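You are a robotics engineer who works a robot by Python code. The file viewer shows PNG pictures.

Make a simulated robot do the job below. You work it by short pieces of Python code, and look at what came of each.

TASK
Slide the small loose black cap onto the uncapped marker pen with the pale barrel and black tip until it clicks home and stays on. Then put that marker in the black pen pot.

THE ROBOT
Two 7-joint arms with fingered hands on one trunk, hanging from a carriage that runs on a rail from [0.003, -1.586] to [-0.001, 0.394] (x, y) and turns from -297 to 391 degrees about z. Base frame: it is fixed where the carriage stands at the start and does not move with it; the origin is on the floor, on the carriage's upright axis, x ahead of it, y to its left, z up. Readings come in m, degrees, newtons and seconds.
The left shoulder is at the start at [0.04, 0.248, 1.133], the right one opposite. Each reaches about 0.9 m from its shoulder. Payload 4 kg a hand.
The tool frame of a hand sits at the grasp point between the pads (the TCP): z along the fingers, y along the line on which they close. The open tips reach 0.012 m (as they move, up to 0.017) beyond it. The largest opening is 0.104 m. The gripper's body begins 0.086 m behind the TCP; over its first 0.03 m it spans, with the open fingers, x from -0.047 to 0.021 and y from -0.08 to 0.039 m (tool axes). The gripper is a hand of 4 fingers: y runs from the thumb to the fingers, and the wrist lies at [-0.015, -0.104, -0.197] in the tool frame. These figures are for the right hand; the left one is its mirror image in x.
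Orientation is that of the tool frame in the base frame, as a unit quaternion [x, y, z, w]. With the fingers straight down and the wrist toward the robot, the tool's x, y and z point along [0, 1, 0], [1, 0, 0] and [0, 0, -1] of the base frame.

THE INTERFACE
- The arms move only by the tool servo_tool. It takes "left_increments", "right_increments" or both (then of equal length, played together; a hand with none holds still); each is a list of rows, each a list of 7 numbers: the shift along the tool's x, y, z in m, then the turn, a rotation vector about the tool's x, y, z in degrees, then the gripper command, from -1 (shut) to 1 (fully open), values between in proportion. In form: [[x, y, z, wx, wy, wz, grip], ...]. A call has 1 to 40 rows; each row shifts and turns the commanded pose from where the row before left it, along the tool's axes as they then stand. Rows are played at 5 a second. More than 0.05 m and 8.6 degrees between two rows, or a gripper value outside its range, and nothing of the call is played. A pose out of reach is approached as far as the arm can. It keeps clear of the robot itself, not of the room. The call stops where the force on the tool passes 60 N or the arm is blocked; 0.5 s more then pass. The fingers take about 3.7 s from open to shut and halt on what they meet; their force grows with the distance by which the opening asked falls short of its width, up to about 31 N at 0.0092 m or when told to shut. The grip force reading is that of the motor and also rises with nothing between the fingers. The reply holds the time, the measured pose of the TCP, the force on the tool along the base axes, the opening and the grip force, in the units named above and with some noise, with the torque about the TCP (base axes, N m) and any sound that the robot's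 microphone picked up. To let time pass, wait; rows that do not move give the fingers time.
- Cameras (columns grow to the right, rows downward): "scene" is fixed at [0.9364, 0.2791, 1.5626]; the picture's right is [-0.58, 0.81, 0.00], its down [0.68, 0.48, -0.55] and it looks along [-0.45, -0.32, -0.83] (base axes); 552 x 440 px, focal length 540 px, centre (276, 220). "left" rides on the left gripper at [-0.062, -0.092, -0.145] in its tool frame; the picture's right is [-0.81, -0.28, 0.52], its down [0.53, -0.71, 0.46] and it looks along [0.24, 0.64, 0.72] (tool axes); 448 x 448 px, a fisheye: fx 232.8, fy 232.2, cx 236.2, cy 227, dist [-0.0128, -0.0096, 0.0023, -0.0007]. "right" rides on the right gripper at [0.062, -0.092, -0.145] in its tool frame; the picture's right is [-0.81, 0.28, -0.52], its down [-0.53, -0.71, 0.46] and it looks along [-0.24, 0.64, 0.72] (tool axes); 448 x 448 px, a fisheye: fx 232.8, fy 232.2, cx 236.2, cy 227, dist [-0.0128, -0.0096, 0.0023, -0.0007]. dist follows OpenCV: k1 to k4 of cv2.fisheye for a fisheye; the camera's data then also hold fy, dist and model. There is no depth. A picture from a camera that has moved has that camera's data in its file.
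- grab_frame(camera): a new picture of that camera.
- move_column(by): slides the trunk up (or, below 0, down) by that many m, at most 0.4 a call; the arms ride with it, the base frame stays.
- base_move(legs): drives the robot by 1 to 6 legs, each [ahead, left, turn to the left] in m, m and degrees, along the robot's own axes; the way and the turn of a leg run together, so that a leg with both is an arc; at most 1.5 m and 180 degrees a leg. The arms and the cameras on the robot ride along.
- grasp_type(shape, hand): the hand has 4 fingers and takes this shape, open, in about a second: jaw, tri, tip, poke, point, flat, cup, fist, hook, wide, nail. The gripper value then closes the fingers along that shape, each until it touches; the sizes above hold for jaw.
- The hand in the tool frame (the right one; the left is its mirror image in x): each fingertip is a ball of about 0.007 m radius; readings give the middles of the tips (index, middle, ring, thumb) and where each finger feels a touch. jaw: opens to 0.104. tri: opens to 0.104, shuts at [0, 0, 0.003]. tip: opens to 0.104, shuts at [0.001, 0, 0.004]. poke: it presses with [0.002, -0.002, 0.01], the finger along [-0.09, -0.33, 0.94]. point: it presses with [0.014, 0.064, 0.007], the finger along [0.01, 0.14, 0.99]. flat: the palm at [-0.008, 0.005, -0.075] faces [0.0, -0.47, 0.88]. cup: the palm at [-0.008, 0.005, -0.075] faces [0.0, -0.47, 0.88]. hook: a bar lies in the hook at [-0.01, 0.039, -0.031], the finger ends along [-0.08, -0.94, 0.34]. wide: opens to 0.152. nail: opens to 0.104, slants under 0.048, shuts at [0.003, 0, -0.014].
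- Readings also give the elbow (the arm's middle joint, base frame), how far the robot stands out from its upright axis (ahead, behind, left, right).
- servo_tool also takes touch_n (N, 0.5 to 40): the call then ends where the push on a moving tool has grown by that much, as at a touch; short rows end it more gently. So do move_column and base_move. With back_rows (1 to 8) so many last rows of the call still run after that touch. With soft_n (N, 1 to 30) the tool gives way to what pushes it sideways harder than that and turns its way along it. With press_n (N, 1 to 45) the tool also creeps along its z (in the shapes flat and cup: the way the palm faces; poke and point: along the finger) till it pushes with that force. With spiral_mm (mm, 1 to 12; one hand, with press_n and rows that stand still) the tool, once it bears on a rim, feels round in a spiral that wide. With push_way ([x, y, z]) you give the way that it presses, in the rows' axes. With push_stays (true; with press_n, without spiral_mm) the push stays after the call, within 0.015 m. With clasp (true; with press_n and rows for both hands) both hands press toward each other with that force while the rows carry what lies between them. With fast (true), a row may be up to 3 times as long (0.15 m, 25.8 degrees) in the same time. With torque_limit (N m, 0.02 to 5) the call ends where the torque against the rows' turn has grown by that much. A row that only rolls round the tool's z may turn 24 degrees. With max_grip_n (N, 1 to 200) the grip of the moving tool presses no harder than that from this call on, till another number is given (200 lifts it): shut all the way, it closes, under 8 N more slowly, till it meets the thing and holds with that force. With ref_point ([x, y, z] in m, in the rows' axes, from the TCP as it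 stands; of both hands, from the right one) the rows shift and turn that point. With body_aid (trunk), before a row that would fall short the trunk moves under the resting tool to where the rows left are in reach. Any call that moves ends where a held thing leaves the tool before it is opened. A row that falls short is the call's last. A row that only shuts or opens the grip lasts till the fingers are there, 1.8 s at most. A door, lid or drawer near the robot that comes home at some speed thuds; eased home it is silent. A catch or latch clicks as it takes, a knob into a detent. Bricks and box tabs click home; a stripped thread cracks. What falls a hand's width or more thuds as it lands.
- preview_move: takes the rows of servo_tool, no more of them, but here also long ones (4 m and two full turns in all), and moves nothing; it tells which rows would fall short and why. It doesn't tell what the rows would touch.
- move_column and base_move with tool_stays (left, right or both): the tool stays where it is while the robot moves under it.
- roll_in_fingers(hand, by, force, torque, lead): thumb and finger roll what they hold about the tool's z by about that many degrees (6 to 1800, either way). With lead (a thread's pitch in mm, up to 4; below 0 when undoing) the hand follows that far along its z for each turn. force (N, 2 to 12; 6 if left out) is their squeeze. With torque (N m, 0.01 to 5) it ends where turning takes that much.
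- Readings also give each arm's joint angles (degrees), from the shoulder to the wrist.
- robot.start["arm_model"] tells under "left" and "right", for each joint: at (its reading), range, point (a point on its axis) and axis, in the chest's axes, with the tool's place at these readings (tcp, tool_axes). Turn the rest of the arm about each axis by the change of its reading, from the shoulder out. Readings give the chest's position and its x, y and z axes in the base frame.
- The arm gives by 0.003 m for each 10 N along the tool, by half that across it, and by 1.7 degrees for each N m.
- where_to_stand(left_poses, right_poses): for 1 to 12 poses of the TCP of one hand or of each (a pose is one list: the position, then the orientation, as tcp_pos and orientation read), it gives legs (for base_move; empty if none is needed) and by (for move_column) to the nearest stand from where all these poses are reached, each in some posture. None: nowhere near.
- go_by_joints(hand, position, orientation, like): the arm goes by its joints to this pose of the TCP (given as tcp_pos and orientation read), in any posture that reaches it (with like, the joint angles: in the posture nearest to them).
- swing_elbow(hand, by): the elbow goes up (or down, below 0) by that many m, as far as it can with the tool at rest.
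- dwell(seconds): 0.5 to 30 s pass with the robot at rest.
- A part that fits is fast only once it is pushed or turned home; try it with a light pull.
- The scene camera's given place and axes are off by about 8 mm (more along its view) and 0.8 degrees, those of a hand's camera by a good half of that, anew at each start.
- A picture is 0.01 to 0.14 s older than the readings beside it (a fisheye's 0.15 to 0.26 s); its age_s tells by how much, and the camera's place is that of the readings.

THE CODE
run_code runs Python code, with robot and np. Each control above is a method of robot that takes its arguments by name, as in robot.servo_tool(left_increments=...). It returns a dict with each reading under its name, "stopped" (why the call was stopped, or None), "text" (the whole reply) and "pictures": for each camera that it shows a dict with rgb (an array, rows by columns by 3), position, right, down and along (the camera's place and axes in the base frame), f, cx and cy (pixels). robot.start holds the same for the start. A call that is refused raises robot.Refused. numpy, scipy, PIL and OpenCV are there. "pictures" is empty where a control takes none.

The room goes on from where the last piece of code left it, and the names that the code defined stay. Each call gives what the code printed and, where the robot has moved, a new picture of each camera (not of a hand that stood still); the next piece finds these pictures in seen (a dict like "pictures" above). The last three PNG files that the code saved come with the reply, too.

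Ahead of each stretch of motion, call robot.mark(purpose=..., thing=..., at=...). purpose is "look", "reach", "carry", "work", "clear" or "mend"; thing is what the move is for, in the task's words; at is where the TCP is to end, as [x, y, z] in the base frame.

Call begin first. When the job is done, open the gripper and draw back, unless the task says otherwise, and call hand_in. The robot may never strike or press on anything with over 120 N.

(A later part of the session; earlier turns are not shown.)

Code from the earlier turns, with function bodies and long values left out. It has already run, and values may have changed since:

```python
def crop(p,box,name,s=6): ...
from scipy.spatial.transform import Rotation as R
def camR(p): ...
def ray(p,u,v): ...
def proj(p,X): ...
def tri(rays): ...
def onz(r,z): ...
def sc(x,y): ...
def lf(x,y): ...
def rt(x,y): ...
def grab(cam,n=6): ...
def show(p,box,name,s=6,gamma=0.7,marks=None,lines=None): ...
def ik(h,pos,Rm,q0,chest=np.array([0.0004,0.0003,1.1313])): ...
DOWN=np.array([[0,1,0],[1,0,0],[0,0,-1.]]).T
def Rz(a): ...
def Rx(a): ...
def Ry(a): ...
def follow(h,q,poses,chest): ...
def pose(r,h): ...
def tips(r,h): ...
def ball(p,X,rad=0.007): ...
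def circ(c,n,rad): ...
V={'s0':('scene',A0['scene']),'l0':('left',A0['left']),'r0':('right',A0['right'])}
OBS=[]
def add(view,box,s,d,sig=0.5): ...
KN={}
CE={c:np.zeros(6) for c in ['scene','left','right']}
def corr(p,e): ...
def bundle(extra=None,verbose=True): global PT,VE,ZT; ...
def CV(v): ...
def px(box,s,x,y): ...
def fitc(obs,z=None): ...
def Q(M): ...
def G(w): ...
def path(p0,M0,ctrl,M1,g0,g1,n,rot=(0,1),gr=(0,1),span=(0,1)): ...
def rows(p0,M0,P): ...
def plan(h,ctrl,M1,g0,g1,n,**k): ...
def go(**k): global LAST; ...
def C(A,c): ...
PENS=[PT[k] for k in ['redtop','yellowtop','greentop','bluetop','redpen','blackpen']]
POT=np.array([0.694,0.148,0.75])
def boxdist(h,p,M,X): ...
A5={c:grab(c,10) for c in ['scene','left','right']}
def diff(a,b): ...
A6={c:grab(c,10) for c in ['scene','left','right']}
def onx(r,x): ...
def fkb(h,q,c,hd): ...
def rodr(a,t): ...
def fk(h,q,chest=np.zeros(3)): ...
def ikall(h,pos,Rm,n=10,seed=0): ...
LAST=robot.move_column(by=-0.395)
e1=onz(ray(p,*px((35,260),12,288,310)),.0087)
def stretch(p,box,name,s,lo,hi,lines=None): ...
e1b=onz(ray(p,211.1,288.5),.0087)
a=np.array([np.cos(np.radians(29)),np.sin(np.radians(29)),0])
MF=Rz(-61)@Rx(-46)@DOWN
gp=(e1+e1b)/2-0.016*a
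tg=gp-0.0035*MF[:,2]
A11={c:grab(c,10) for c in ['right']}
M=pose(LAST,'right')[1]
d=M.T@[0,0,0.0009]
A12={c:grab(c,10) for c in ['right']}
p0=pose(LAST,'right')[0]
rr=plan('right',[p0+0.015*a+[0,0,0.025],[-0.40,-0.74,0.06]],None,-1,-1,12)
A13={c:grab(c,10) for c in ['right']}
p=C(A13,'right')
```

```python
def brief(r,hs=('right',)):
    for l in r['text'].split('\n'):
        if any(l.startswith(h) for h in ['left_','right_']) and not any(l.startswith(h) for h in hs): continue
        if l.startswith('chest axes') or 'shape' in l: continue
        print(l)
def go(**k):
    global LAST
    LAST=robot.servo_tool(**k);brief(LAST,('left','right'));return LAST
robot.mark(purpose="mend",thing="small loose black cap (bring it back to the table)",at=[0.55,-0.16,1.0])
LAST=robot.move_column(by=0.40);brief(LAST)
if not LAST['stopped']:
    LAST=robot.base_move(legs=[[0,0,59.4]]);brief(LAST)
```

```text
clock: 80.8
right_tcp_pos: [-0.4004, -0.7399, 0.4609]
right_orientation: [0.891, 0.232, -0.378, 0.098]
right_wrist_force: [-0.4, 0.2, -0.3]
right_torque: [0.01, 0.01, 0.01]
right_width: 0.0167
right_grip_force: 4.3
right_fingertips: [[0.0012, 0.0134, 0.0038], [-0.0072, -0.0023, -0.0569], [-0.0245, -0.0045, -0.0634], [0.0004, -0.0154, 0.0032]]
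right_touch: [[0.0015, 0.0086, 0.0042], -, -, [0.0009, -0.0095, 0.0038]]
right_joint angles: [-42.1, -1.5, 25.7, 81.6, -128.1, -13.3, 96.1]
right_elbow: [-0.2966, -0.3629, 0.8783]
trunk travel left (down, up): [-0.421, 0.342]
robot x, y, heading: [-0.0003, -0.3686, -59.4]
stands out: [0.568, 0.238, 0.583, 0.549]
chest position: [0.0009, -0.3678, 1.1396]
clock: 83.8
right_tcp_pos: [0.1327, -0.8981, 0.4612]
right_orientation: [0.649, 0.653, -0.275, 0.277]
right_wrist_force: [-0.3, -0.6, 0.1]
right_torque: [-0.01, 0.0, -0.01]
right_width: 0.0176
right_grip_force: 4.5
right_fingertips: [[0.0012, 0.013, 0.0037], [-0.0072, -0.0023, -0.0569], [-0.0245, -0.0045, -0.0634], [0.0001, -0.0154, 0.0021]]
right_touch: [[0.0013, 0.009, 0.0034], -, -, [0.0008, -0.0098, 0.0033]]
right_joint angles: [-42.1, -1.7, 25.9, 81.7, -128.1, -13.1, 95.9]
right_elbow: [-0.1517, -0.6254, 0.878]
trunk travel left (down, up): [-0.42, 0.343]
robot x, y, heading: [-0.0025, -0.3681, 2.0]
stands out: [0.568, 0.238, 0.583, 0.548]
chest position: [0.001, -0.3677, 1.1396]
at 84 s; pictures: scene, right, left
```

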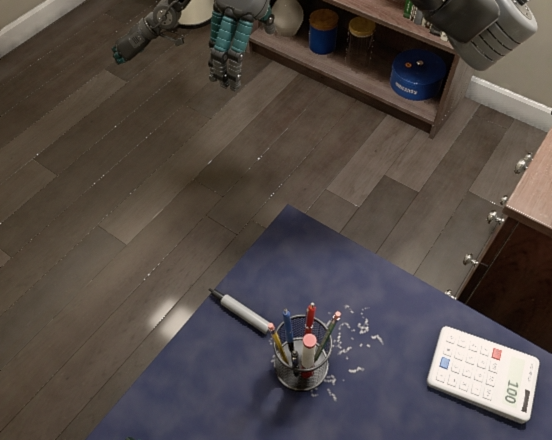

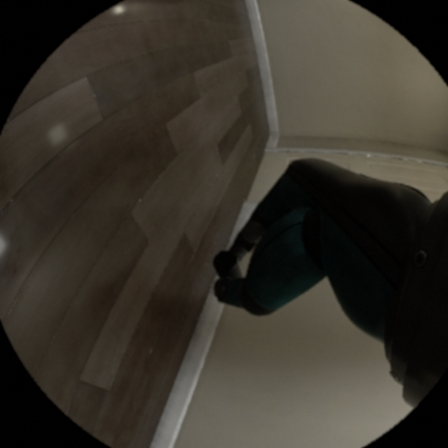

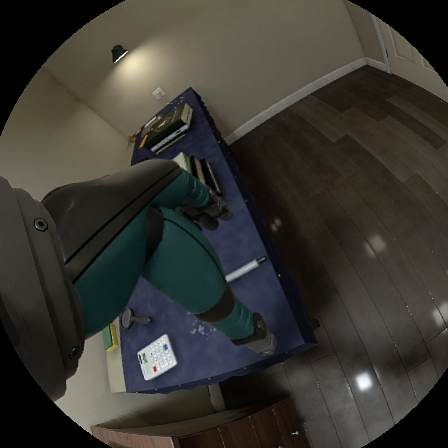

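```python
MRA=Rx(44)@DOWN
hd=2.0;B=Rz(hd);ch=np.array(LAST['chest position'])
pr,Mr=pose(LAST,'right')
PR=path(pr,Mr,[[0.50,-0.70,0.55],[0.56,-0.51,1.0]],MRA,-1,-1,28)
def sim(h,P,step=3):
    q=np.array(LAST[h+'_joint angles'],float);ch=np.array(LAST['chest position']);hd=LAST['robot x, y, heading'][2];B=Rz(hd)
    for i,(p_,M_,g) in enumerate(P):
        q,e=ik(h,B.T@(p_-ch),B.T@M_,q,np.zeros(3))
        if i%step==0 or i==len(P)-1:
            P_=fkb(h,q,ch,hd)[2];print(i,np.round(p_,3),np.round(q),round(e,1),'elbow',np.round(P_[3],2),'wrist',np.round(P_[5],2))
sim('right',PR)
rr=rows(pr,Mr,PR)
print(max(np.linalg.norm(np.array(rr)[:,:3],axis=1)))
print(robot.preview_move(right_increments=rr)['text'])
```

```text
0 [ 0.144 -0.892  0.464] [ -41.   -3.   27.   83. -128.  -10.   95.] 0.0 elbow [-0.14 -0.62  0.88] wrist [ 0.04 -0.76  0.61]
3 [ 0.194 -0.864  0.479] [ -33.  -15.   38.   91. -134.    7.   90.] 0.0 elbow [-0.11 -0.56  0.86] wrist [ 0.09 -0.75  0.64]
6 [ 0.261 -0.823  0.508] [ -24.  -23.   44.  100. -153.   25.  104.] 0.0 elbow [-0.06 -0.51  0.85] wrist [ 0.16 -0.74  0.69]
9 [ 0.333 -0.774  0.553] [ -19.  -23.   40.  108. -164.   42.  121.] 4.4 elbow [-0.03 -0.51  0.84] wrist [ 0.23 -0.73  0.74]
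12 [ 0.402 -0.72   0.616] [ -25.   11.   13.  113. -164.   53.  172.] 8.7 elbow [-0.05 -0.69  0.84] wrist [ 0.3  -0.73  0.81]
15 [ 0.461 -0.666  0.694] [ -11.    3.   15.  117. -161.   71.  172.] 0.0 elbow [ 0.02 -0.64  0.82] wrist [ 0.36 -0.71  0.89]
18 [ 0.505 -0.613  0.783] [   4.   -7.   19.  118. -161.   88.  172.] 0.0 elbow [ 0.1  -0.58  0.82] wrist [ 0.4  -0.69  0.96]
21 [ 0.535 -0.568  0.872] [  19.  -18.   25.  118. -164.  100.  172.] 9.3 elbow [ 0.17 -0.52  0.85] wrist [ 0.43 -0.69  1.03]
24 [ 0.552 -0.532  0.949] [  31.  -23.   31.  115. -164.  108.  172.] 34.0 elbow [ 0.22 -0.5   0.89] wrist [ 0.45 -0.69  1.08]
27 [ 0.56 -0.51  1.  ] [  40.  -23.   34.  110. -164.  112.  172.] 61.3 elbow [ 0.26 -0.5   0.92] wrist [ 0.48 -0.7   1.11]
0.03767267764590569
every row is in reach
right fingertips at the last pose, as now bent (base frame): [[0.574, -0.505, 0.996], [0.559, -0.554, 1.033], [0.556, -0.571, 1.027], [0.545, -0.507, 0.996]]
at 84 s; pictures: scene
```

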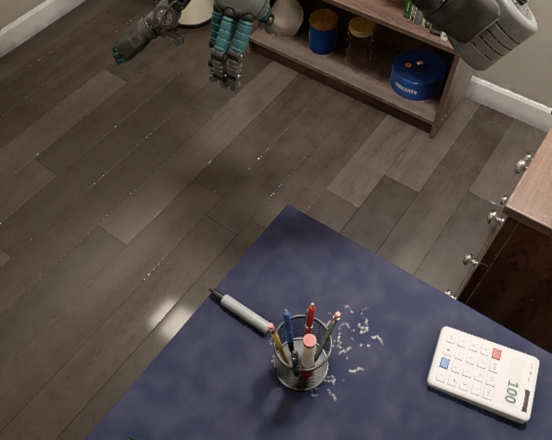

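```python
qt,e=ik('right',B.T@(np.array([0.56,-0.51,1.0])-ch),B.T@MRA,np.array([70,55,-70,108,-110,40,-112.]),np.zeros(3));print(qt,e)
q0=np.array(LAST['right_joint angles']);n=28
PR2=[]
for i in range(1,n+1):
    u=i/n;t=0.35*u+0.65*(3*u*u-2*u**3)
    p_,M_,P_=fkb('right',q0+(qt-q0)*t,ch,hd);PR2.append((p_,R.from_matrix(M_).as_matrix(),-1))
sim('right',PR2,4)
rr2=rows(pr,Mr,PR2)
print(np.linalg.norm(np.array(rr2)[:,:3],axis=1).max(),np.linalg.norm(np.array(rr2)[:,3:6],axis=1).max())
for P in [PR,PR2]:
    ext=[(np.array([0.6,-0.45,1.0]),DOWN,-1)]+[(np.array([0.6,-0.45,1.0]),Rz(25*k)@DOWN,-1) for k in range(1,6)]
    print(robot.preview_move(right_increments=rows(pr,Mr,P+ext))['text'])
    ext=[(np.array([0.6,-0.45,1.0]),DOWN,-1)]+[(np.array([0.6,-0.45,1.0]),Rz(-25*k)@DOWN,-1) for k in range(1,6)]
    print(robot.preview_move(right_increments=rows(pr,Mr,P+ext))['text'])
```

```text
[  69.5381   68.2684  -68.1347  116.5757 -102.8276   41.2145 -112.949 ] 0.0019638287253290402
0 [ 0.166 -0.892  0.465] [ -40.   -1.   25.   82. -129.  -12.   94.] 0.0 elbow [-0.14 -0.63  0.87] wrist [ 0.05 -0.77  0.61]
4 [ 0.363 -0.842  0.524] [ -28.    5.   17.   86. -139.   -5.   83.] 0.0 elbow [-0.08 -0.65  0.84] wrist [ 0.2  -0.75  0.64]
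8 [ 0.575 -0.736  0.682] [ -12.   18.   -0.   91. -152.    1.   71.] 0.0 elbow [ 0.02 -0.72  0.83] wrist [ 0.36 -0.71  0.74]
12 [ 0.675 -0.59   0.882] [  13.   40.  -28.   97. -162.    4.   57.] 0.0 elbow [ 0.14 -0.81  0.89] wrist [ 0.46 -0.66  0.87]
16 [ 0.654 -0.474  1.002] [  57.   57.  -72.  104. -164.    5.   33.] 0.0 elbow [ 0.23 -0.86  1.04] wrist [ 0.49 -0.63  0.99]
20 [ 0.605 -0.446  1.021] [ 109.   57. -124.  110. -164.    3.    8.] 0.0 elbow [ 0.25 -0.87  1.19] wrist [ 0.48 -0.63  1.07]
24 [ 0.573 -0.482  1.007] [ 134.   53. -147.  115.  -91.    4.  -88.] 0.2 elbow [ 0.23 -0.86  1.27] wrist [ 0.47 -0.65  1.12]
27 [ 0.56 -0.51  1.  ] [ 137.   57. -147.  117.  -87.   12. -107.] 0.0 elbow [ 0.21 -0.87  1.26] wrist [ 0.46 -0.66  1.13]
0.07393765684481576 15.030220947342178
every row is in reach
right fingertips at the last pose, as now bent (base frame): [[0.593, -0.439, 0.994], [0.609, -0.446, 1.055], [0.625, -0.438, 1.062], [0.61, -0.462, 0.996]]
every row is in reach
right fingertips at the last pose, as now bent (base frame): [[0.595, -0.46, 0.994], [0.596, -0.442, 1.055], [0.584, -0.43, 1.062], [0.61, -0.436, 0.996]]
right hand would fall short: row 32, 33, 34 (row 32: joint 7 at its end (1 is at the shoulder); short by 0.0 m and 27.0 degrees; another posture of the arm reaches the last pose; with body_aid the robot looks for a place from which the rows are in reach)
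right fingertips at the last pose, as now bent (base frame): [[0.593, -0.439, 0.994], [0.609, -0.446, 1.055], [0.625, -0.438, 1.062], [0.611, -0.462, 0.996]]
every row is in reach
right fingertips at the last pose, as now bent (base frame): [[0.595, -0.46, 0.994], [0.596, -0.442, 1.055], [0.584, -0.43, 1.062], [0.611, -0.436, 0.996]]
at 84 s; pictures: scene
```

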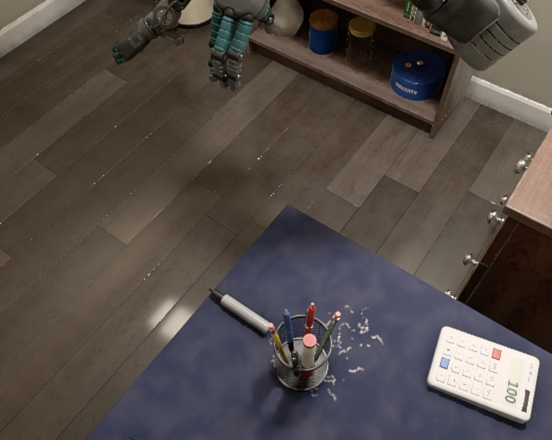

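```python
LAST=robot.servo_tool(right_increments=rr);brief(LAST)
if not LAST['stopped']:
    B=Rz(LAST['robot x, y, heading'][2]);d=B.T@[0,0.34,0]
    LAST=robot.base_move(legs=[[float(d[0]),float(d[1]),0]]);brief(LAST,('left','right'))
A14={c:grab(c,8) for c in ['scene','right','left']}; R14=LAST
p=C(A14,'right')
stretch(p,(180,215,290,335),'a.png',8,0,70,lines=[ball(p,X) for X in tips(LAST,'right')])
p=C(A14,'scene');u,v=proj(p,pose(LAST,'right')[0])[0].astype(int);print(u,v)
stretch(p,(u-45,max(0,v-45),u+45,v+45),'b.png',10,0,120,lines=[ball(p,X) for X in tips(LAST,'right')])
```

```text
clock: 90.8
right_tcp_pos: [0.5622, -0.5084, 0.9976]
right_orientation: [0.657, 0.654, 0.263, -0.266]
right_wrist_force: [0.1, 1.1, -0.1]
right_torque: [0.02, 0.0, 0.0]
right_width: 0.0176
right_grip_force: 5.0
right_fingertips: [[0.0012, 0.013, 0.0037], [-0.0072, -0.0023, -0.0569], [-0.0245, -0.0045, -0.0634], [0.0001, -0.0154, 0.0021]]
right_touch: [[0.001, 0.0085, 0.0043], -, -, [0.0012, -0.01, 0.0035]]
right_joint angles: [28.0, 30.4, -8.8, 115.7, 55.9, -79.7, 48.5]
right_elbow: [0.213, -0.7708, 0.9021]
right joints allow a turn about the tool's z of: [130.0, -200.0]
trunk travel left (down, up): [-0.42, 0.343]
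robot x, y, heading: [-0.0025, -0.3681, 2.0]
stands out: [0.599, 0.094, 0.583, 0.484]
chest position: [0.0011, -0.3677, 1.1397]
clock: 93.4
left_tcp_pos: [0.4842, 0.2338, 1.0882]
left_orientation: [0.696, 0.718, 0.0, 0.0]
left_wrist_force: [0.4, 0.6, -0.2]
left_torque: [0.01, -0.01, 0.01]
left_width: 0.1038
left_grip_force: 0.1
left_fingertips: [[-0.006, 0.0584, 0.0037], [0.0107, 0.0591, 0.0033], [0.0274, 0.0606, 0.0001], [-0.0001, -0.0588, 0.0023]]
left_joint angles: [62.4, 53.7, -31.9, 122.8, 61.4, -105.8, 46.7]
left_elbow: [0.2183, 0.4729, 1.0691]
right_tcp_pos: [0.5606, -0.1769, 0.9976]
right_orientation: [0.657, 0.655, 0.263, -0.266]
right_wrist_force: [0.2, 0.6, 0.3]
right_torque: [-0.02, 0.03, 0.02]
right_width: 0.0166
right_grip_force: 5.0
right_fingertips: [[0.0015, 0.0138, 0.0035], [-0.0072, -0.0023, -0.0569], [-0.0245, -0.0045, -0.0634], [-0.0005, -0.0144, 0.0023]]
right_touch: [[-0.0007, 0.0091, 0.0043], -, -, [0.0004, -0.0093, 0.0021]]
right_joint angles: [28.0, 30.4, -8.7, 115.7, 55.9, -79.7, 48.5]
right_elbow: [0.2108, -0.4359, 0.9055]
trunk travel left (down, up): [-0.421, 0.342]
robot x, y, heading: [-0.0012, -0.0349, 1.6]
stands out: [0.599, 0.094, 0.583, 0.484]
chest position: [0.0003, -0.0359, 1.1382]
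173 108
at 93 s; pictures: scene, right, left, a.png, b.png
```

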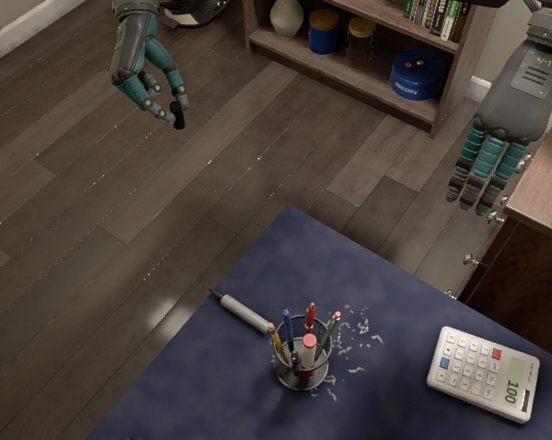

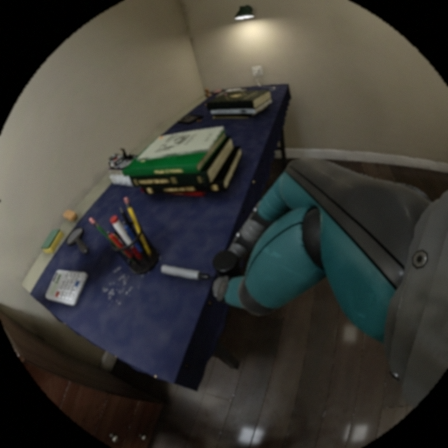

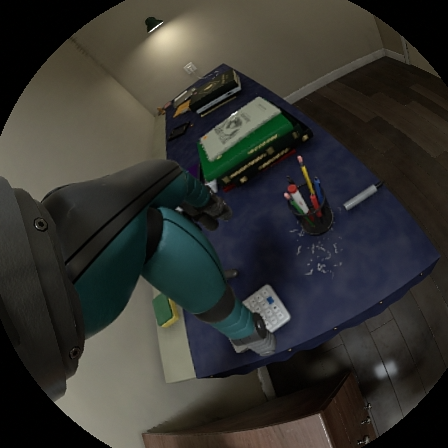

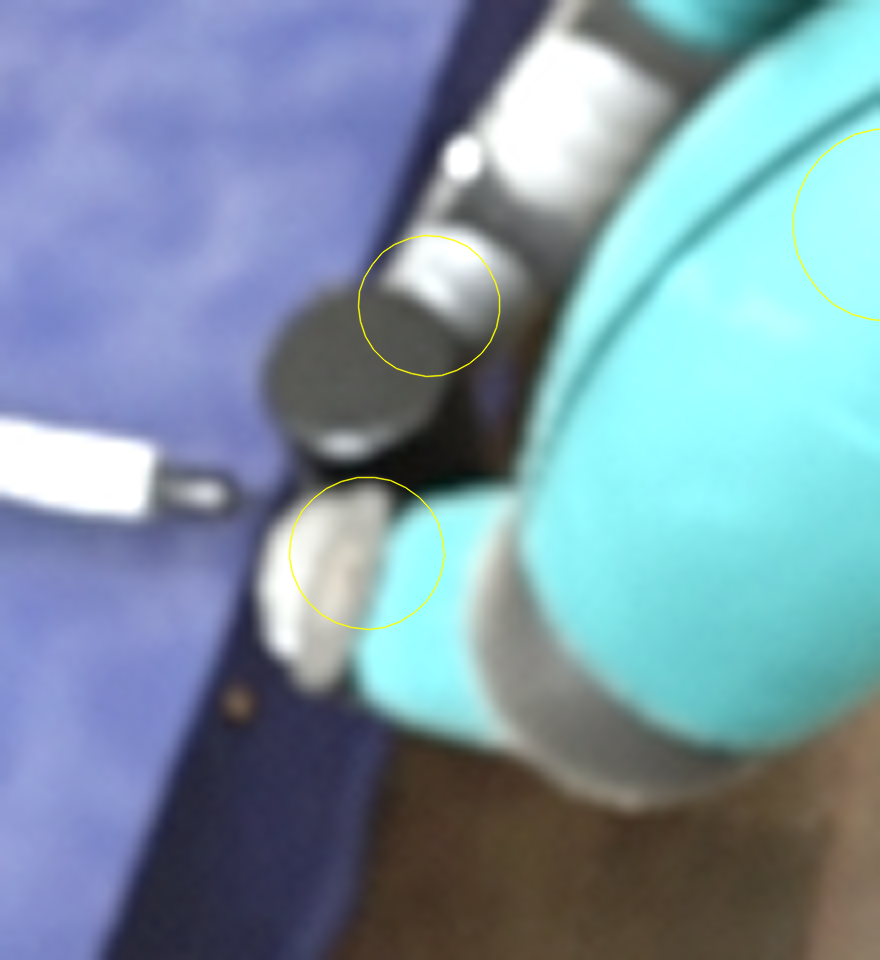

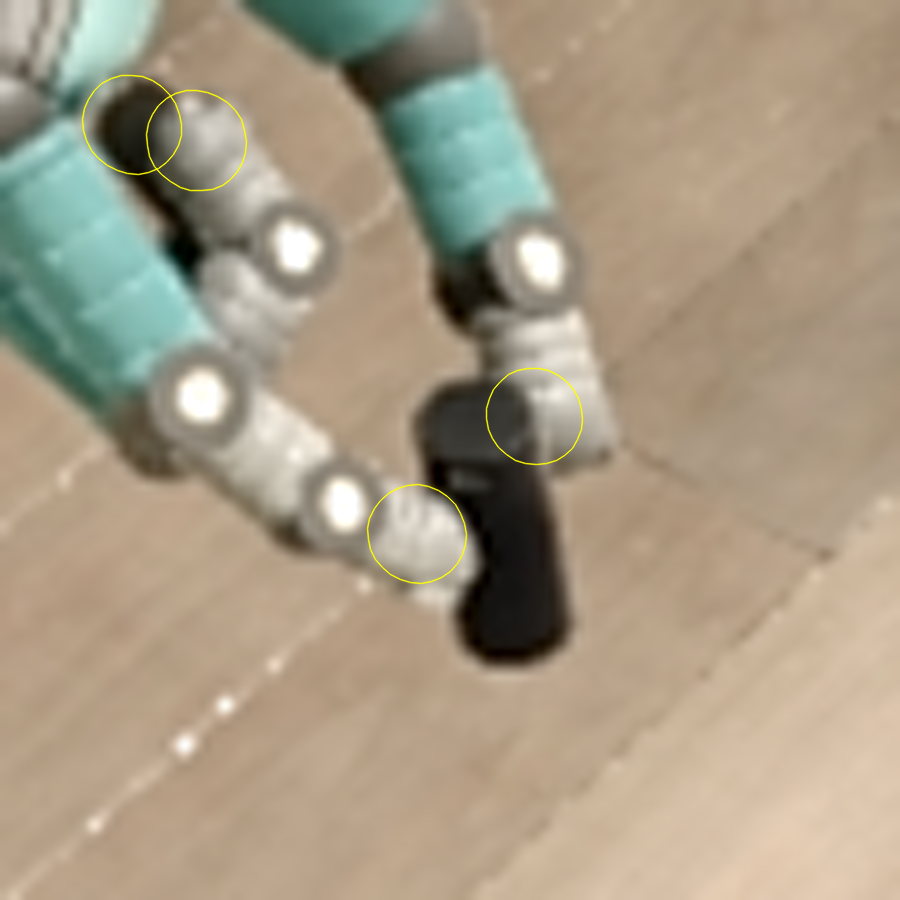

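```python
robot.mark(purpose="reach",thing="uncapped marker pen",at=[0.679,0.012,0.762])
pl,Ml=pose(LAST,'left')
PL=path(pl,Ml,[[0.57,0.06,1.07],[0.679,0.012,0.98],[0.679,0.012,0.805]],DOWN,1,G(0.042),17,gr=(0,0.8))
rl=rows(pl,Ml,PL)
pv=robot.preview_move(left_increments=rl)['text'];print(pv)
assert pv.startswith('every')
go(left_increments=rl)
A15={c:grab(c,8) for c in ['scene','left']}; R15=LAST
p=C(A15,'left')
show(p,(0,0,448,448),'a.png',2,gamma=0.55,marks=proj(p,np.array([PT[k] for k in PT if k not in KN])))
show(p,(200,200,360,350),'b.png',6,gamma=0.5,lines=[ball(p,X) for X in tips(LAST,'left')]+[proj(p,circ(PT[k],[0,1,0],0.0087)) for k in ['shoulder','butt']])
p=C(A15,'scene')
show(p,(170,230,300,350),'c.png',8,gamma=0.55,lines=[ball(p,X) for X in tips(LAST,'left')])
```

```text
every row is in reach
left fingertips at the last pose, as now bent (base frame): [[0.737, 0.007, 0.802], [0.738, 0.024, 0.801], [0.739, 0.041, 0.805], [0.62, 0.013, 0.803]]
clock: 97.2
left_tcp_pos: [0.6799, 0.0135, 0.8049]
left_orientation: [0.709, 0.706, -0.002, 0.001]
left_wrist_force: [0.5, 0.5, 1.1]
left_torque: [-0.01, 0.02, -0.02]
left_width: 0.0408
left_grip_force: 0.0
left_fingertips: [[-0.0059, 0.0278, 0.0048], [0.0107, 0.0281, 0.0032], [0.0273, 0.029, -0.0005], [-0.0004, -0.0279, 0.0035]]
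left_joint angles: [62.7, 14.0, -68.9, 69.7, 31.9, -68.7, 52.9]
left_elbow: [0.3215, 0.2751, 1.0019]
right_tcp_pos: [0.5605, -0.1766, 0.9977]
right_orientation: [0.657, 0.655, 0.263, -0.266]
right_wrist_force: [-0.1, 0.4, 0.0]
right_torque: [0.01, 0.03, -0.01]
right_width: 0.0174
right_grip_force: 4.8
right_fingertips: [[0.0015, 0.0138, 0.0035], [-0.0072, -0.0023, -0.0569], [-0.0245, -0.0045, -0.0634], [-0.0005, -0.0144, 0.0023]]
right_touch: [[0.0003, 0.009, 0.0044], -, -, [0.0008, -0.0085, 0.0024]]
right_joint angles: [28.0, 30.4, -8.7, 115.7, 55.9, -79.7, 48.5]
right_elbow: [0.211, -0.4377, 0.9057]
left joints allow a turn about the tool's z of: [80.0, -60.0]
trunk travel left (down, up): [-0.421, 0.342]
robot x, y, heading: [-0.0012, -0.0345, 1.6]
stands out: [0.745, 0.094, 0.379, 0.484]
chest position: [0.0003, -0.0357, 1.1379]
at 97 s; pictures: scene, left, a.png, b.png, c.png
```

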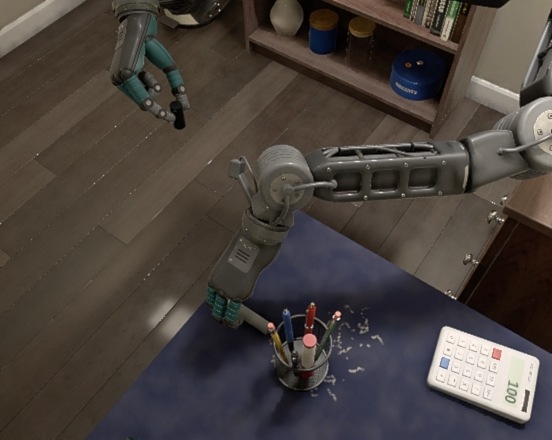

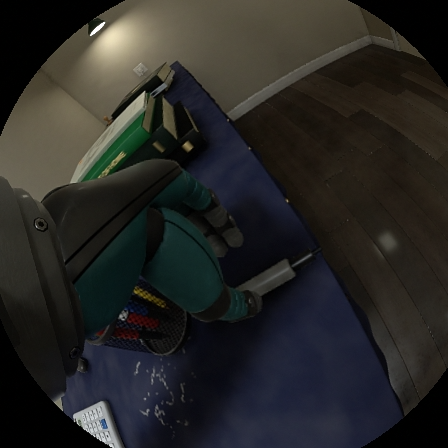

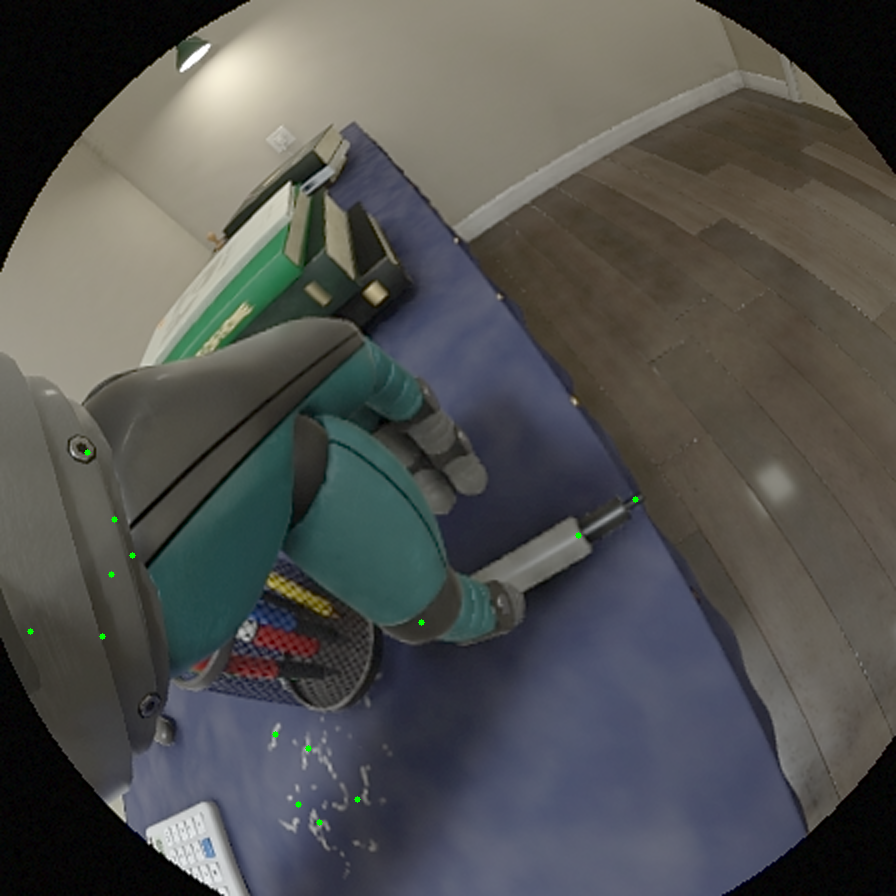

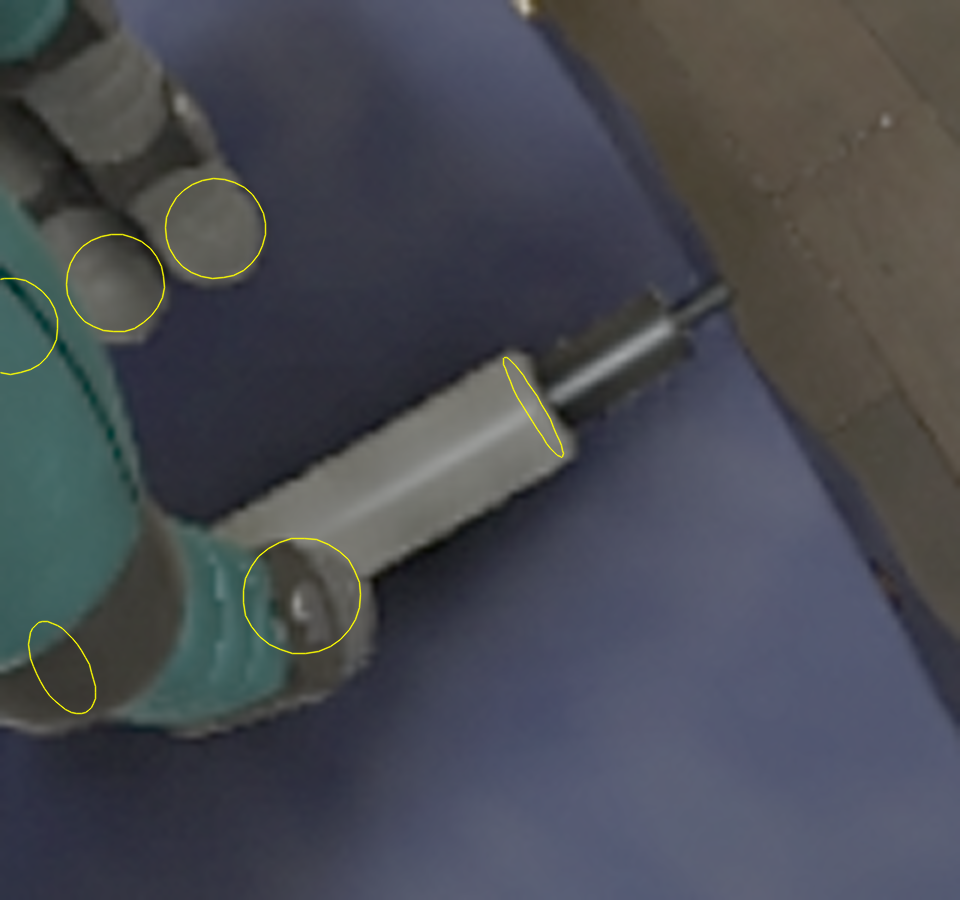

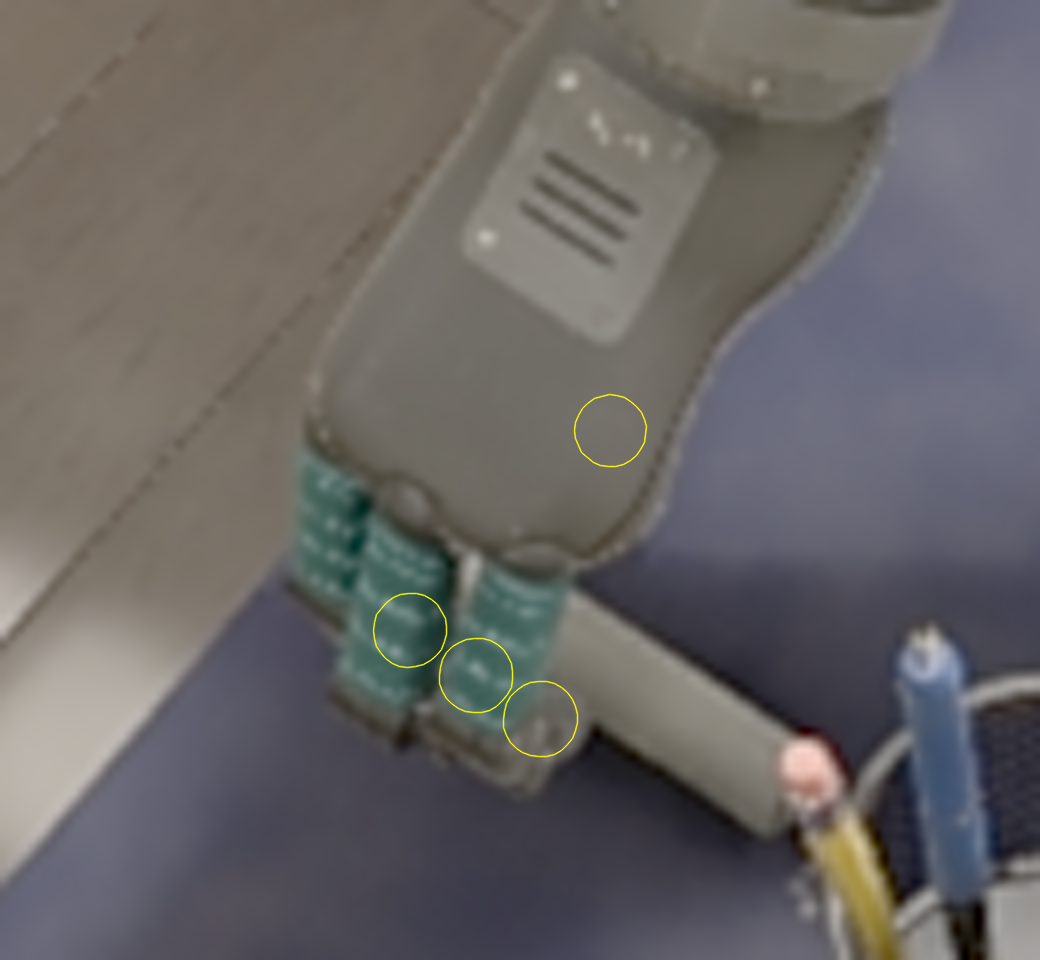

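```python
V['l15']=('left',A15['left'])
add('l15',(200,200),6,{'shoulder':(541,402),'tip':(733,288)},0.6)
for n,X in zip('imrt',tips(R15,'left')): KN['L15'+n]=X
add('l15',(200,200),6,{'L15i':(214,236),'L15m':(119,292)},1.0)
add('l15',(0,0),2,{'t1':(275,736),'t2':(308,750),'t3':(319,826)},1.2)
OBS[:]=[o for o in OBS if not(o[0]=='r2' and o[1]=='redpen')]
bundle(verbose=False);print(ZT,PT['shoulder'],PT['butt'],PT['tip'],CE)
MG=Rz(0.3)@Rx(-4)@DOWN
tg=np.array([0.72*PT['shoulder'][0]+0.28*PT['butt'][0],0.0095,ZT+0.012]);print(tg)
rl=plan('left',[tg+[0,0,0.015],tg],MG,G(0.042),G(0.036),8)
LAST=robot.servo_tool(left_increments=rl,touch_n=2.5);brief(LAST,('left',))
print(tips(LAST,'left'))
A16={c:grab(c,8) for c in ['left']}; R16=LAST
p=C(A16,'left')
show(p,(200,190,350,330),'b.png',7,gamma=0.5,lines=[ball(p,X) for X in tips(LAST,'left')]+[proj(p,circ(PT[k],[0,1,0],0.0093)) for k in ['shoulder','butt']],marks=proj(p,PT['tip']))
```

```text
0.7489466246502375 [ 0.6804 -0.0154  0.7582] [0.6794 0.0752 0.758 ] [ 0.6803 -0.0477  0.7577] {'scene': array([ 0.005 ,  0.002 , -0.0036,  0.0019, -0.0107,  0.002 ]), 'left': array([-0.0035,  0.0028,  0.0065, -0.0046,  0.0026,  0.0044]), 'right': array([ 0.0055,  0.0026,  0.0046, -0.0028,  0.0015,  0.0017])}
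[0.6801 0.0095 0.7609]
clock: 99.4
left_tcp_pos: [0.6789, 0.0096, 0.7619]
left_orientation: [0.706, 0.708, -0.022, 0.023]
left_wrist_force: [0.7, -0.4, 2.0]
left_torque: [0.05, -0.03, 0.0]
left_width: 0.0369
left_grip_force: 0.1
left_fingertips: [[-0.0064, 0.0248, 0.0047], [0.0107, 0.0261, 0.0036], [0.0272, 0.0262, -0.0005], [0.0005, -0.0262, 0.0023]]
left_touch: [-, [0.016, 0.0244, 0.0105], -, -]
left_joint angles: [58.7, 13.5, -68.6, 66.9, 30.2, -62.2, 54.5]
left_elbow: [0.311, 0.2703, 0.9811]
left joints allow a turn about the tool's z of: [80.0, -60.0]
trunk travel left (down, up): [-0.421, 0.342]
robot x, y, heading: [-0.0012, -0.0345, 1.6]
stands out: [0.743, 0.094, 0.377, 0.484]
chest position: [0.0004, -0.0357, 1.1379]
[[0.7037 0.003  0.7576]
 [0.705  0.0201 0.7577]
 [0.705  0.0369 0.7607]
 [0.6527 0.0099 0.7595]]
at 99 s; pictures: scene, left, b.png
```

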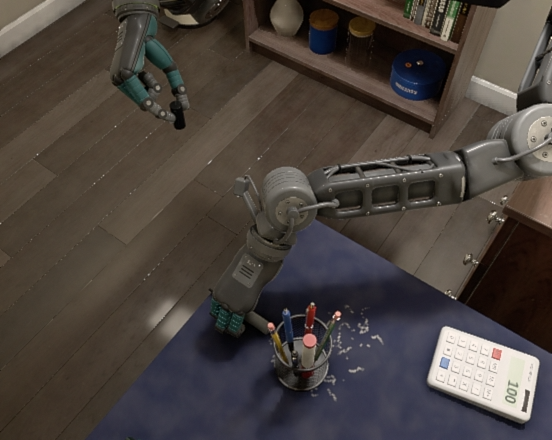

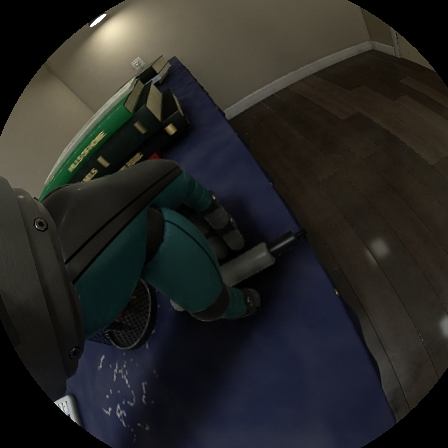

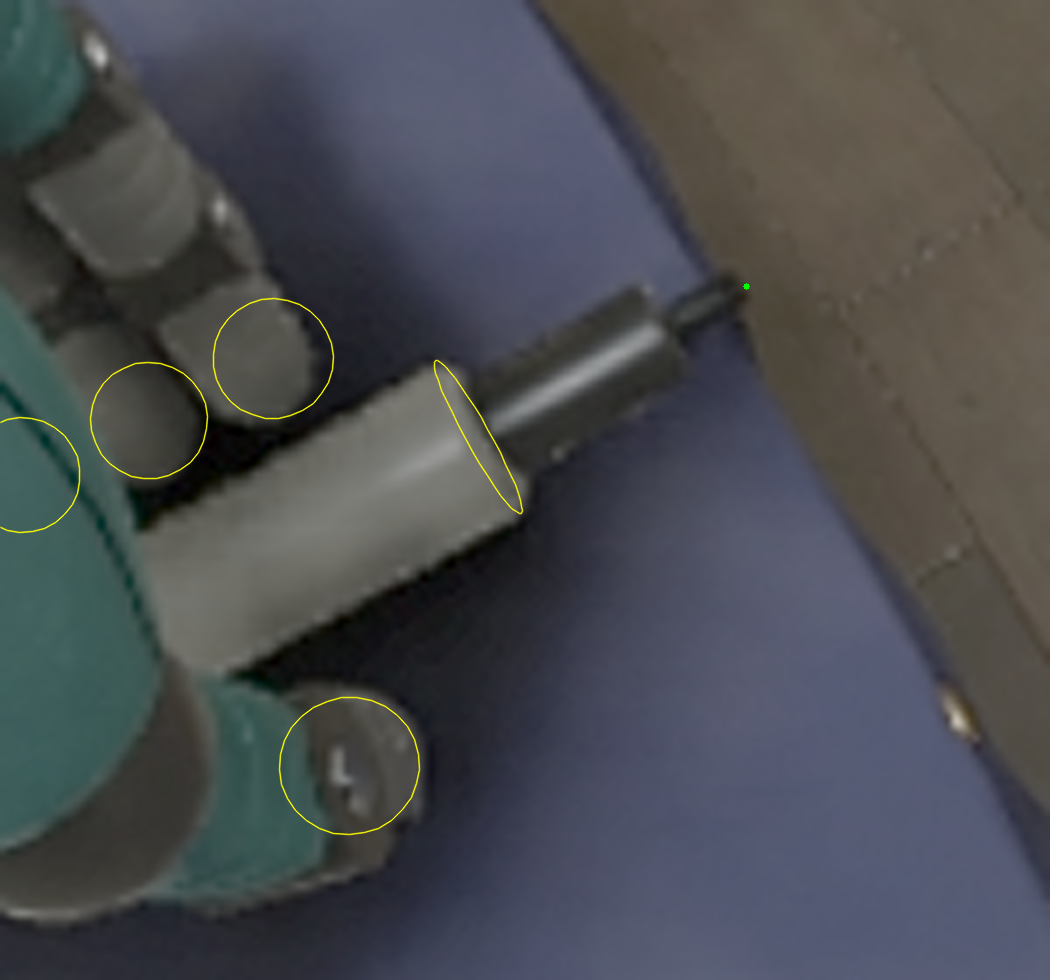

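```python
LAST=robot.servo_tool(left_increments=[[0,0.001,-0.0002,0,0,0,G(0.03)]]+[[0,0,0,0,0,0,-1]]*3,max_grip_n=10);brief(LAST,('left','right'))
print(tips(LAST,'left'))
A17={c:grab(c,8) for c in ['left']}; R17=LAST
p=C(A17,'left')
show(p,(160,190,330,330),'b.png',6,gamma=0.5,lines=[ball(p,X) for X in tips(LAST,'left')]+[proj(p,circ(PT[k],[0,1,0],0.0093)) for k in ['shoulder','butt']],marks=proj(p,PT['tip']))
```

```text
clock: 101.1
left_tcp_pos: [0.681, 0.0089, 0.7609]
left_orientation: [0.706, 0.708, -0.021, 0.024]
left_wrist_force: [0.0, -0.1, 2.3]
left_mean force: [0.63, 0.24, 2.11]
left_torque: [-0.02, -0.03, -0.01]
left_width: 0.0204
left_grip_force: 9.8
left_fingertips: [[-0.006, 0.0159, 0.0035], [0.0115, 0.0171, 0.0033], [0.0274, 0.0161, -0.0008], [-0.0016, -0.013, 0.0022]]
left_touch: [[-0.0069, 0.011, 0.0051], [0.0114, 0.0111, 0.0028], [0.0269, 0.0106, 0.002], [0.0, -0.0063, 0.0027]]
left_joint angles: [58.7, 13.4, -68.5, 66.6, 30.2, -62.1, 54.3]
left_elbow: [0.311, 0.2703, 0.9811]
right_tcp_pos: [0.5608, -0.1765, 0.9977]
right_orientation: [0.657, 0.655, 0.263, -0.266]
right_wrist_force: [0.4, 0.0, -0.4]
right_mean force: [-0.13, -0.24, 0.07]
right_torque: [0.05, -0.04, 0.02]
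right_width: 0.0174
right_grip_force: 4.4
right_fingertips: [[0.0015, 0.0138, 0.0035], [-0.0072, -0.0023, -0.0569], [-0.0245, -0.0045, -0.0634], [-0.0005, -0.0144, 0.0023]]
right_touch: [[0.0001, 0.0095, 0.0033], -, -, [0.0007, -0.0093, 0.003]]
right_joint angles: [28.0, 30.4, -8.7, 115.7, 55.9, -79.7, 48.5]
right_elbow: [0.211, -0.4377, 0.9057]
left joints allow a turn about the tool's z of: [80.0, -60.0]
trunk travel left (down, up): [-0.421, 0.342]
robot x, y, heading: [-0.0012, -0.0345, 1.6]
stands out: [0.738, 0.094, 0.377, 0.484]
chest position: [0.0005, -0.0355, 1.1379]
[[0.6969 0.0027 0.7579]
 [0.6981 0.0202 0.7569]
 [0.697  0.0363 0.76  ]
 [0.668  0.0071 0.7588]]
at 101 s; pictures: scene, left, b.png
```

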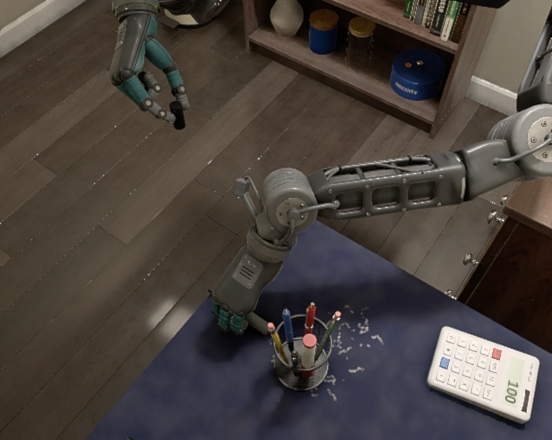

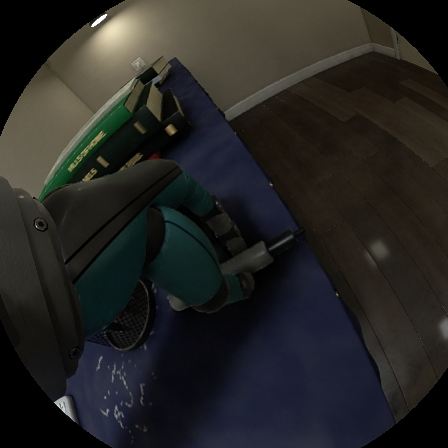

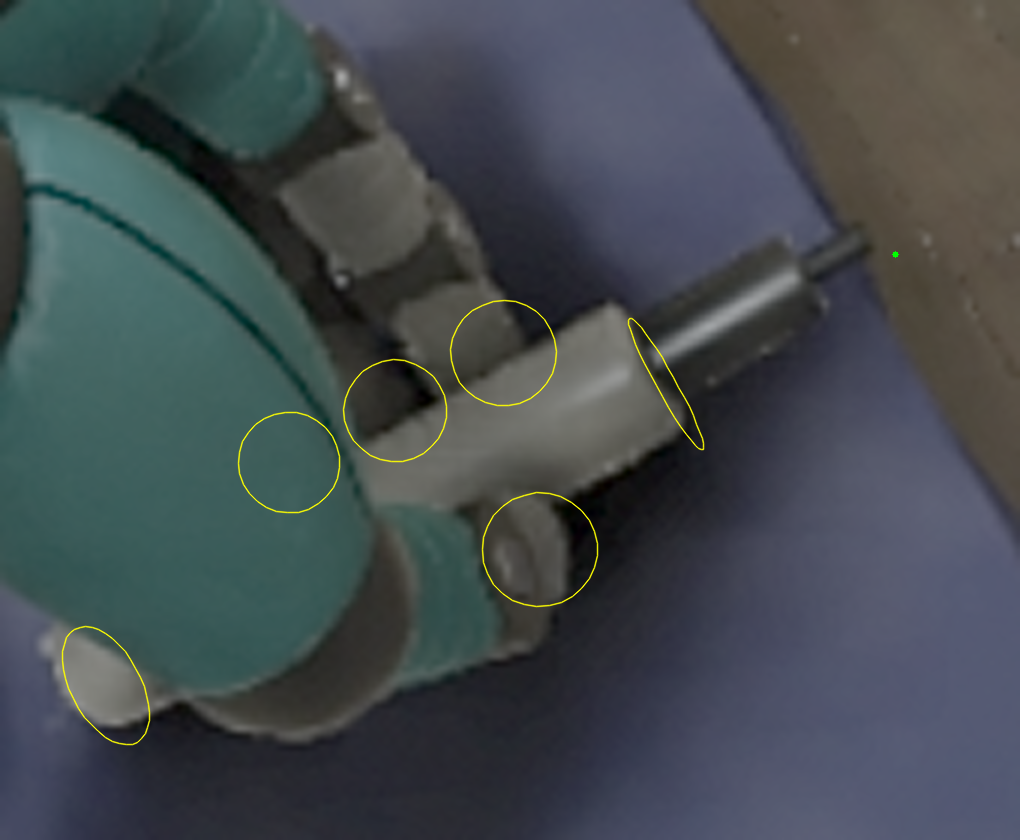

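```python
print('cab',tri([ray(C(A6,'scene'),505,206),ray(C(A5,'left'),373,396.6)]))
pl,Ml=pose(LAST,'left');M17=Ml.copy()
MLA=Rz(35)@Rx(-90)@Ml
PL=path(pl,Ml,[pl+[0,0,0.07],[0.60,0.02,0.88],[0.545,0.025,0.875]],MLA,-1,-1,26,rot=(0.12,1))
sim('left',PL,3)
for p_,M_,g in PL[::3]:
    print('butt',np.round(p_+M_@[0.066,0.002,-0.001],3),'pens %.3f'%min(boxdist('left',p_,M_,X) for X in PENS),'pot %.3f'%(min(boxdist('left',p_,M_,POT+[0,0,z]) for z in [0,.05,.095])-.041),'wrist-pens %.3f'%min(np.linalg.norm(p_+M_@[0.015,-0.104,-0.197]-X) for X in PENS),'cam',np.round(p_+M_@[-0.062,-0.092,-0.145],3))
rl=rows(pl,Ml,PL);print(np.linalg.norm(np.array(rl)[:,3:6],axis=1).max())
print(robot.preview_move(left_increments=rl)['text'])
```

```text
cab (array([0.3153, 0.2841, 0.8465]), [np.float64(0.0007275719877699448), np.float64(0.0007275719877699579)])
0 [0.681 0.009 0.764] [ 59.  14. -68.  67.  30. -62.  54.] 0.0 elbow [0.31 0.27 0.98] wrist [0.58 0.04 0.96]
3 [0.679 0.009 0.78 ] [ 60.  15. -68.  69.  31. -64.  54.] 0.0 elbow [0.31 0.28 0.99] wrist [0.57 0.04 0.98]
6 [0.671 0.01  0.802] [ 56.  20. -64.  78.  30. -62.  61.] 0.0 elbow [0.3  0.31 0.97] wrist [0.55 0.06 0.99]
9 [0.656 0.012 0.825] [ 49.  26. -59.  89.  27. -55.  71.] 0.0 elbow [0.27 0.34 0.95] wrist [0.52 0.1  0.98]
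12 [0.634 0.015 0.846] [ 39.  31. -52.  99.  20. -47.  84.] 0.0 elbow [0.23 0.37 0.92] wrist [0.48 0.12 0.97]
15 [0.608 0.018 0.862] [ 25.  31. -43. 106.   9. -38.  96.] 0.0 elbow [0.17 0.37 0.89] wrist [0.44 0.14 0.94]
18 [0.582 0.021 0.871] [ 11.  25. -33. 110.  -2. -28. 105.] 0.0 elbow [0.11 0.34 0.85] wrist [0.4  0.14 0.91]
21 [0.561 0.023 0.875] [ -1.  16. -25. 111. -10. -18. 108.] 0.0 elbow [0.06 0.29 0.82] wrist [0.37 0.14 0.88]
24 [0.548 0.025 0.875] [ -7.   9. -21. 111. -13. -10. 109.] 0.0 elbow [0.02 0.25 0.81] wrist [0.35 0.13 0.85]
25 [0.545 0.025 0.875] [ -8.   7. -20. 111. -13.  -8. 109.] 0.0 elbow [0.02 0.24 0.81] wrist [0.35 0.12 0.85]
butt [0.683 0.075 0.761] pens 0.049 pot 0.046 wrist-pens 0.145 cam [ 0.588 -0.044  0.913]
butt [0.681 0.075 0.777] pens 0.049 pot 0.046 wrist-pens 0.154 cam [ 0.586 -0.044  0.929]
butt [0.67  0.075 0.789] pens 0.031 pot 0.036 wrist-pens 0.156 cam [ 0.574 -0.024  0.952]
butt [0.652 0.072 0.797] pens 0.009 pot 0.020 wrist-pens 0.168 cam [0.549 0.006 0.973]
butt [0.628 0.065 0.803] pens 0.006 pot 0.014 wrist-pens 0.193 cam [0.514 0.037 0.982]
butt [0.602 0.055 0.807] pens 0.036 pot 0.030 wrist-pens 0.227 cam [0.475 0.063 0.979]
butt [0.579 0.043 0.809] pens 0.064 pot 0.054 wrist-pens 0.262 cam [0.437 0.08  0.965]
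butt [0.561 0.033 0.81 ] pens 0.085 pot 0.076 wrist-pens 0.292 cam [0.407 0.09  0.947]
butt [0.55  0.025 0.809] pens 0.096 pot 0.089 wrist-pens 0.312 cam [0.388 0.093 0.931]
5.504416276974565
every row is in reach
left fingertips at the last pose, as now bent (base frame): [[0.559, 0.032, 0.882], [0.56, 0.032, 0.865], [0.558, 0.033, 0.849], [0.535, 0.016, 0.877]]
at 101 s; pictures: scene
```

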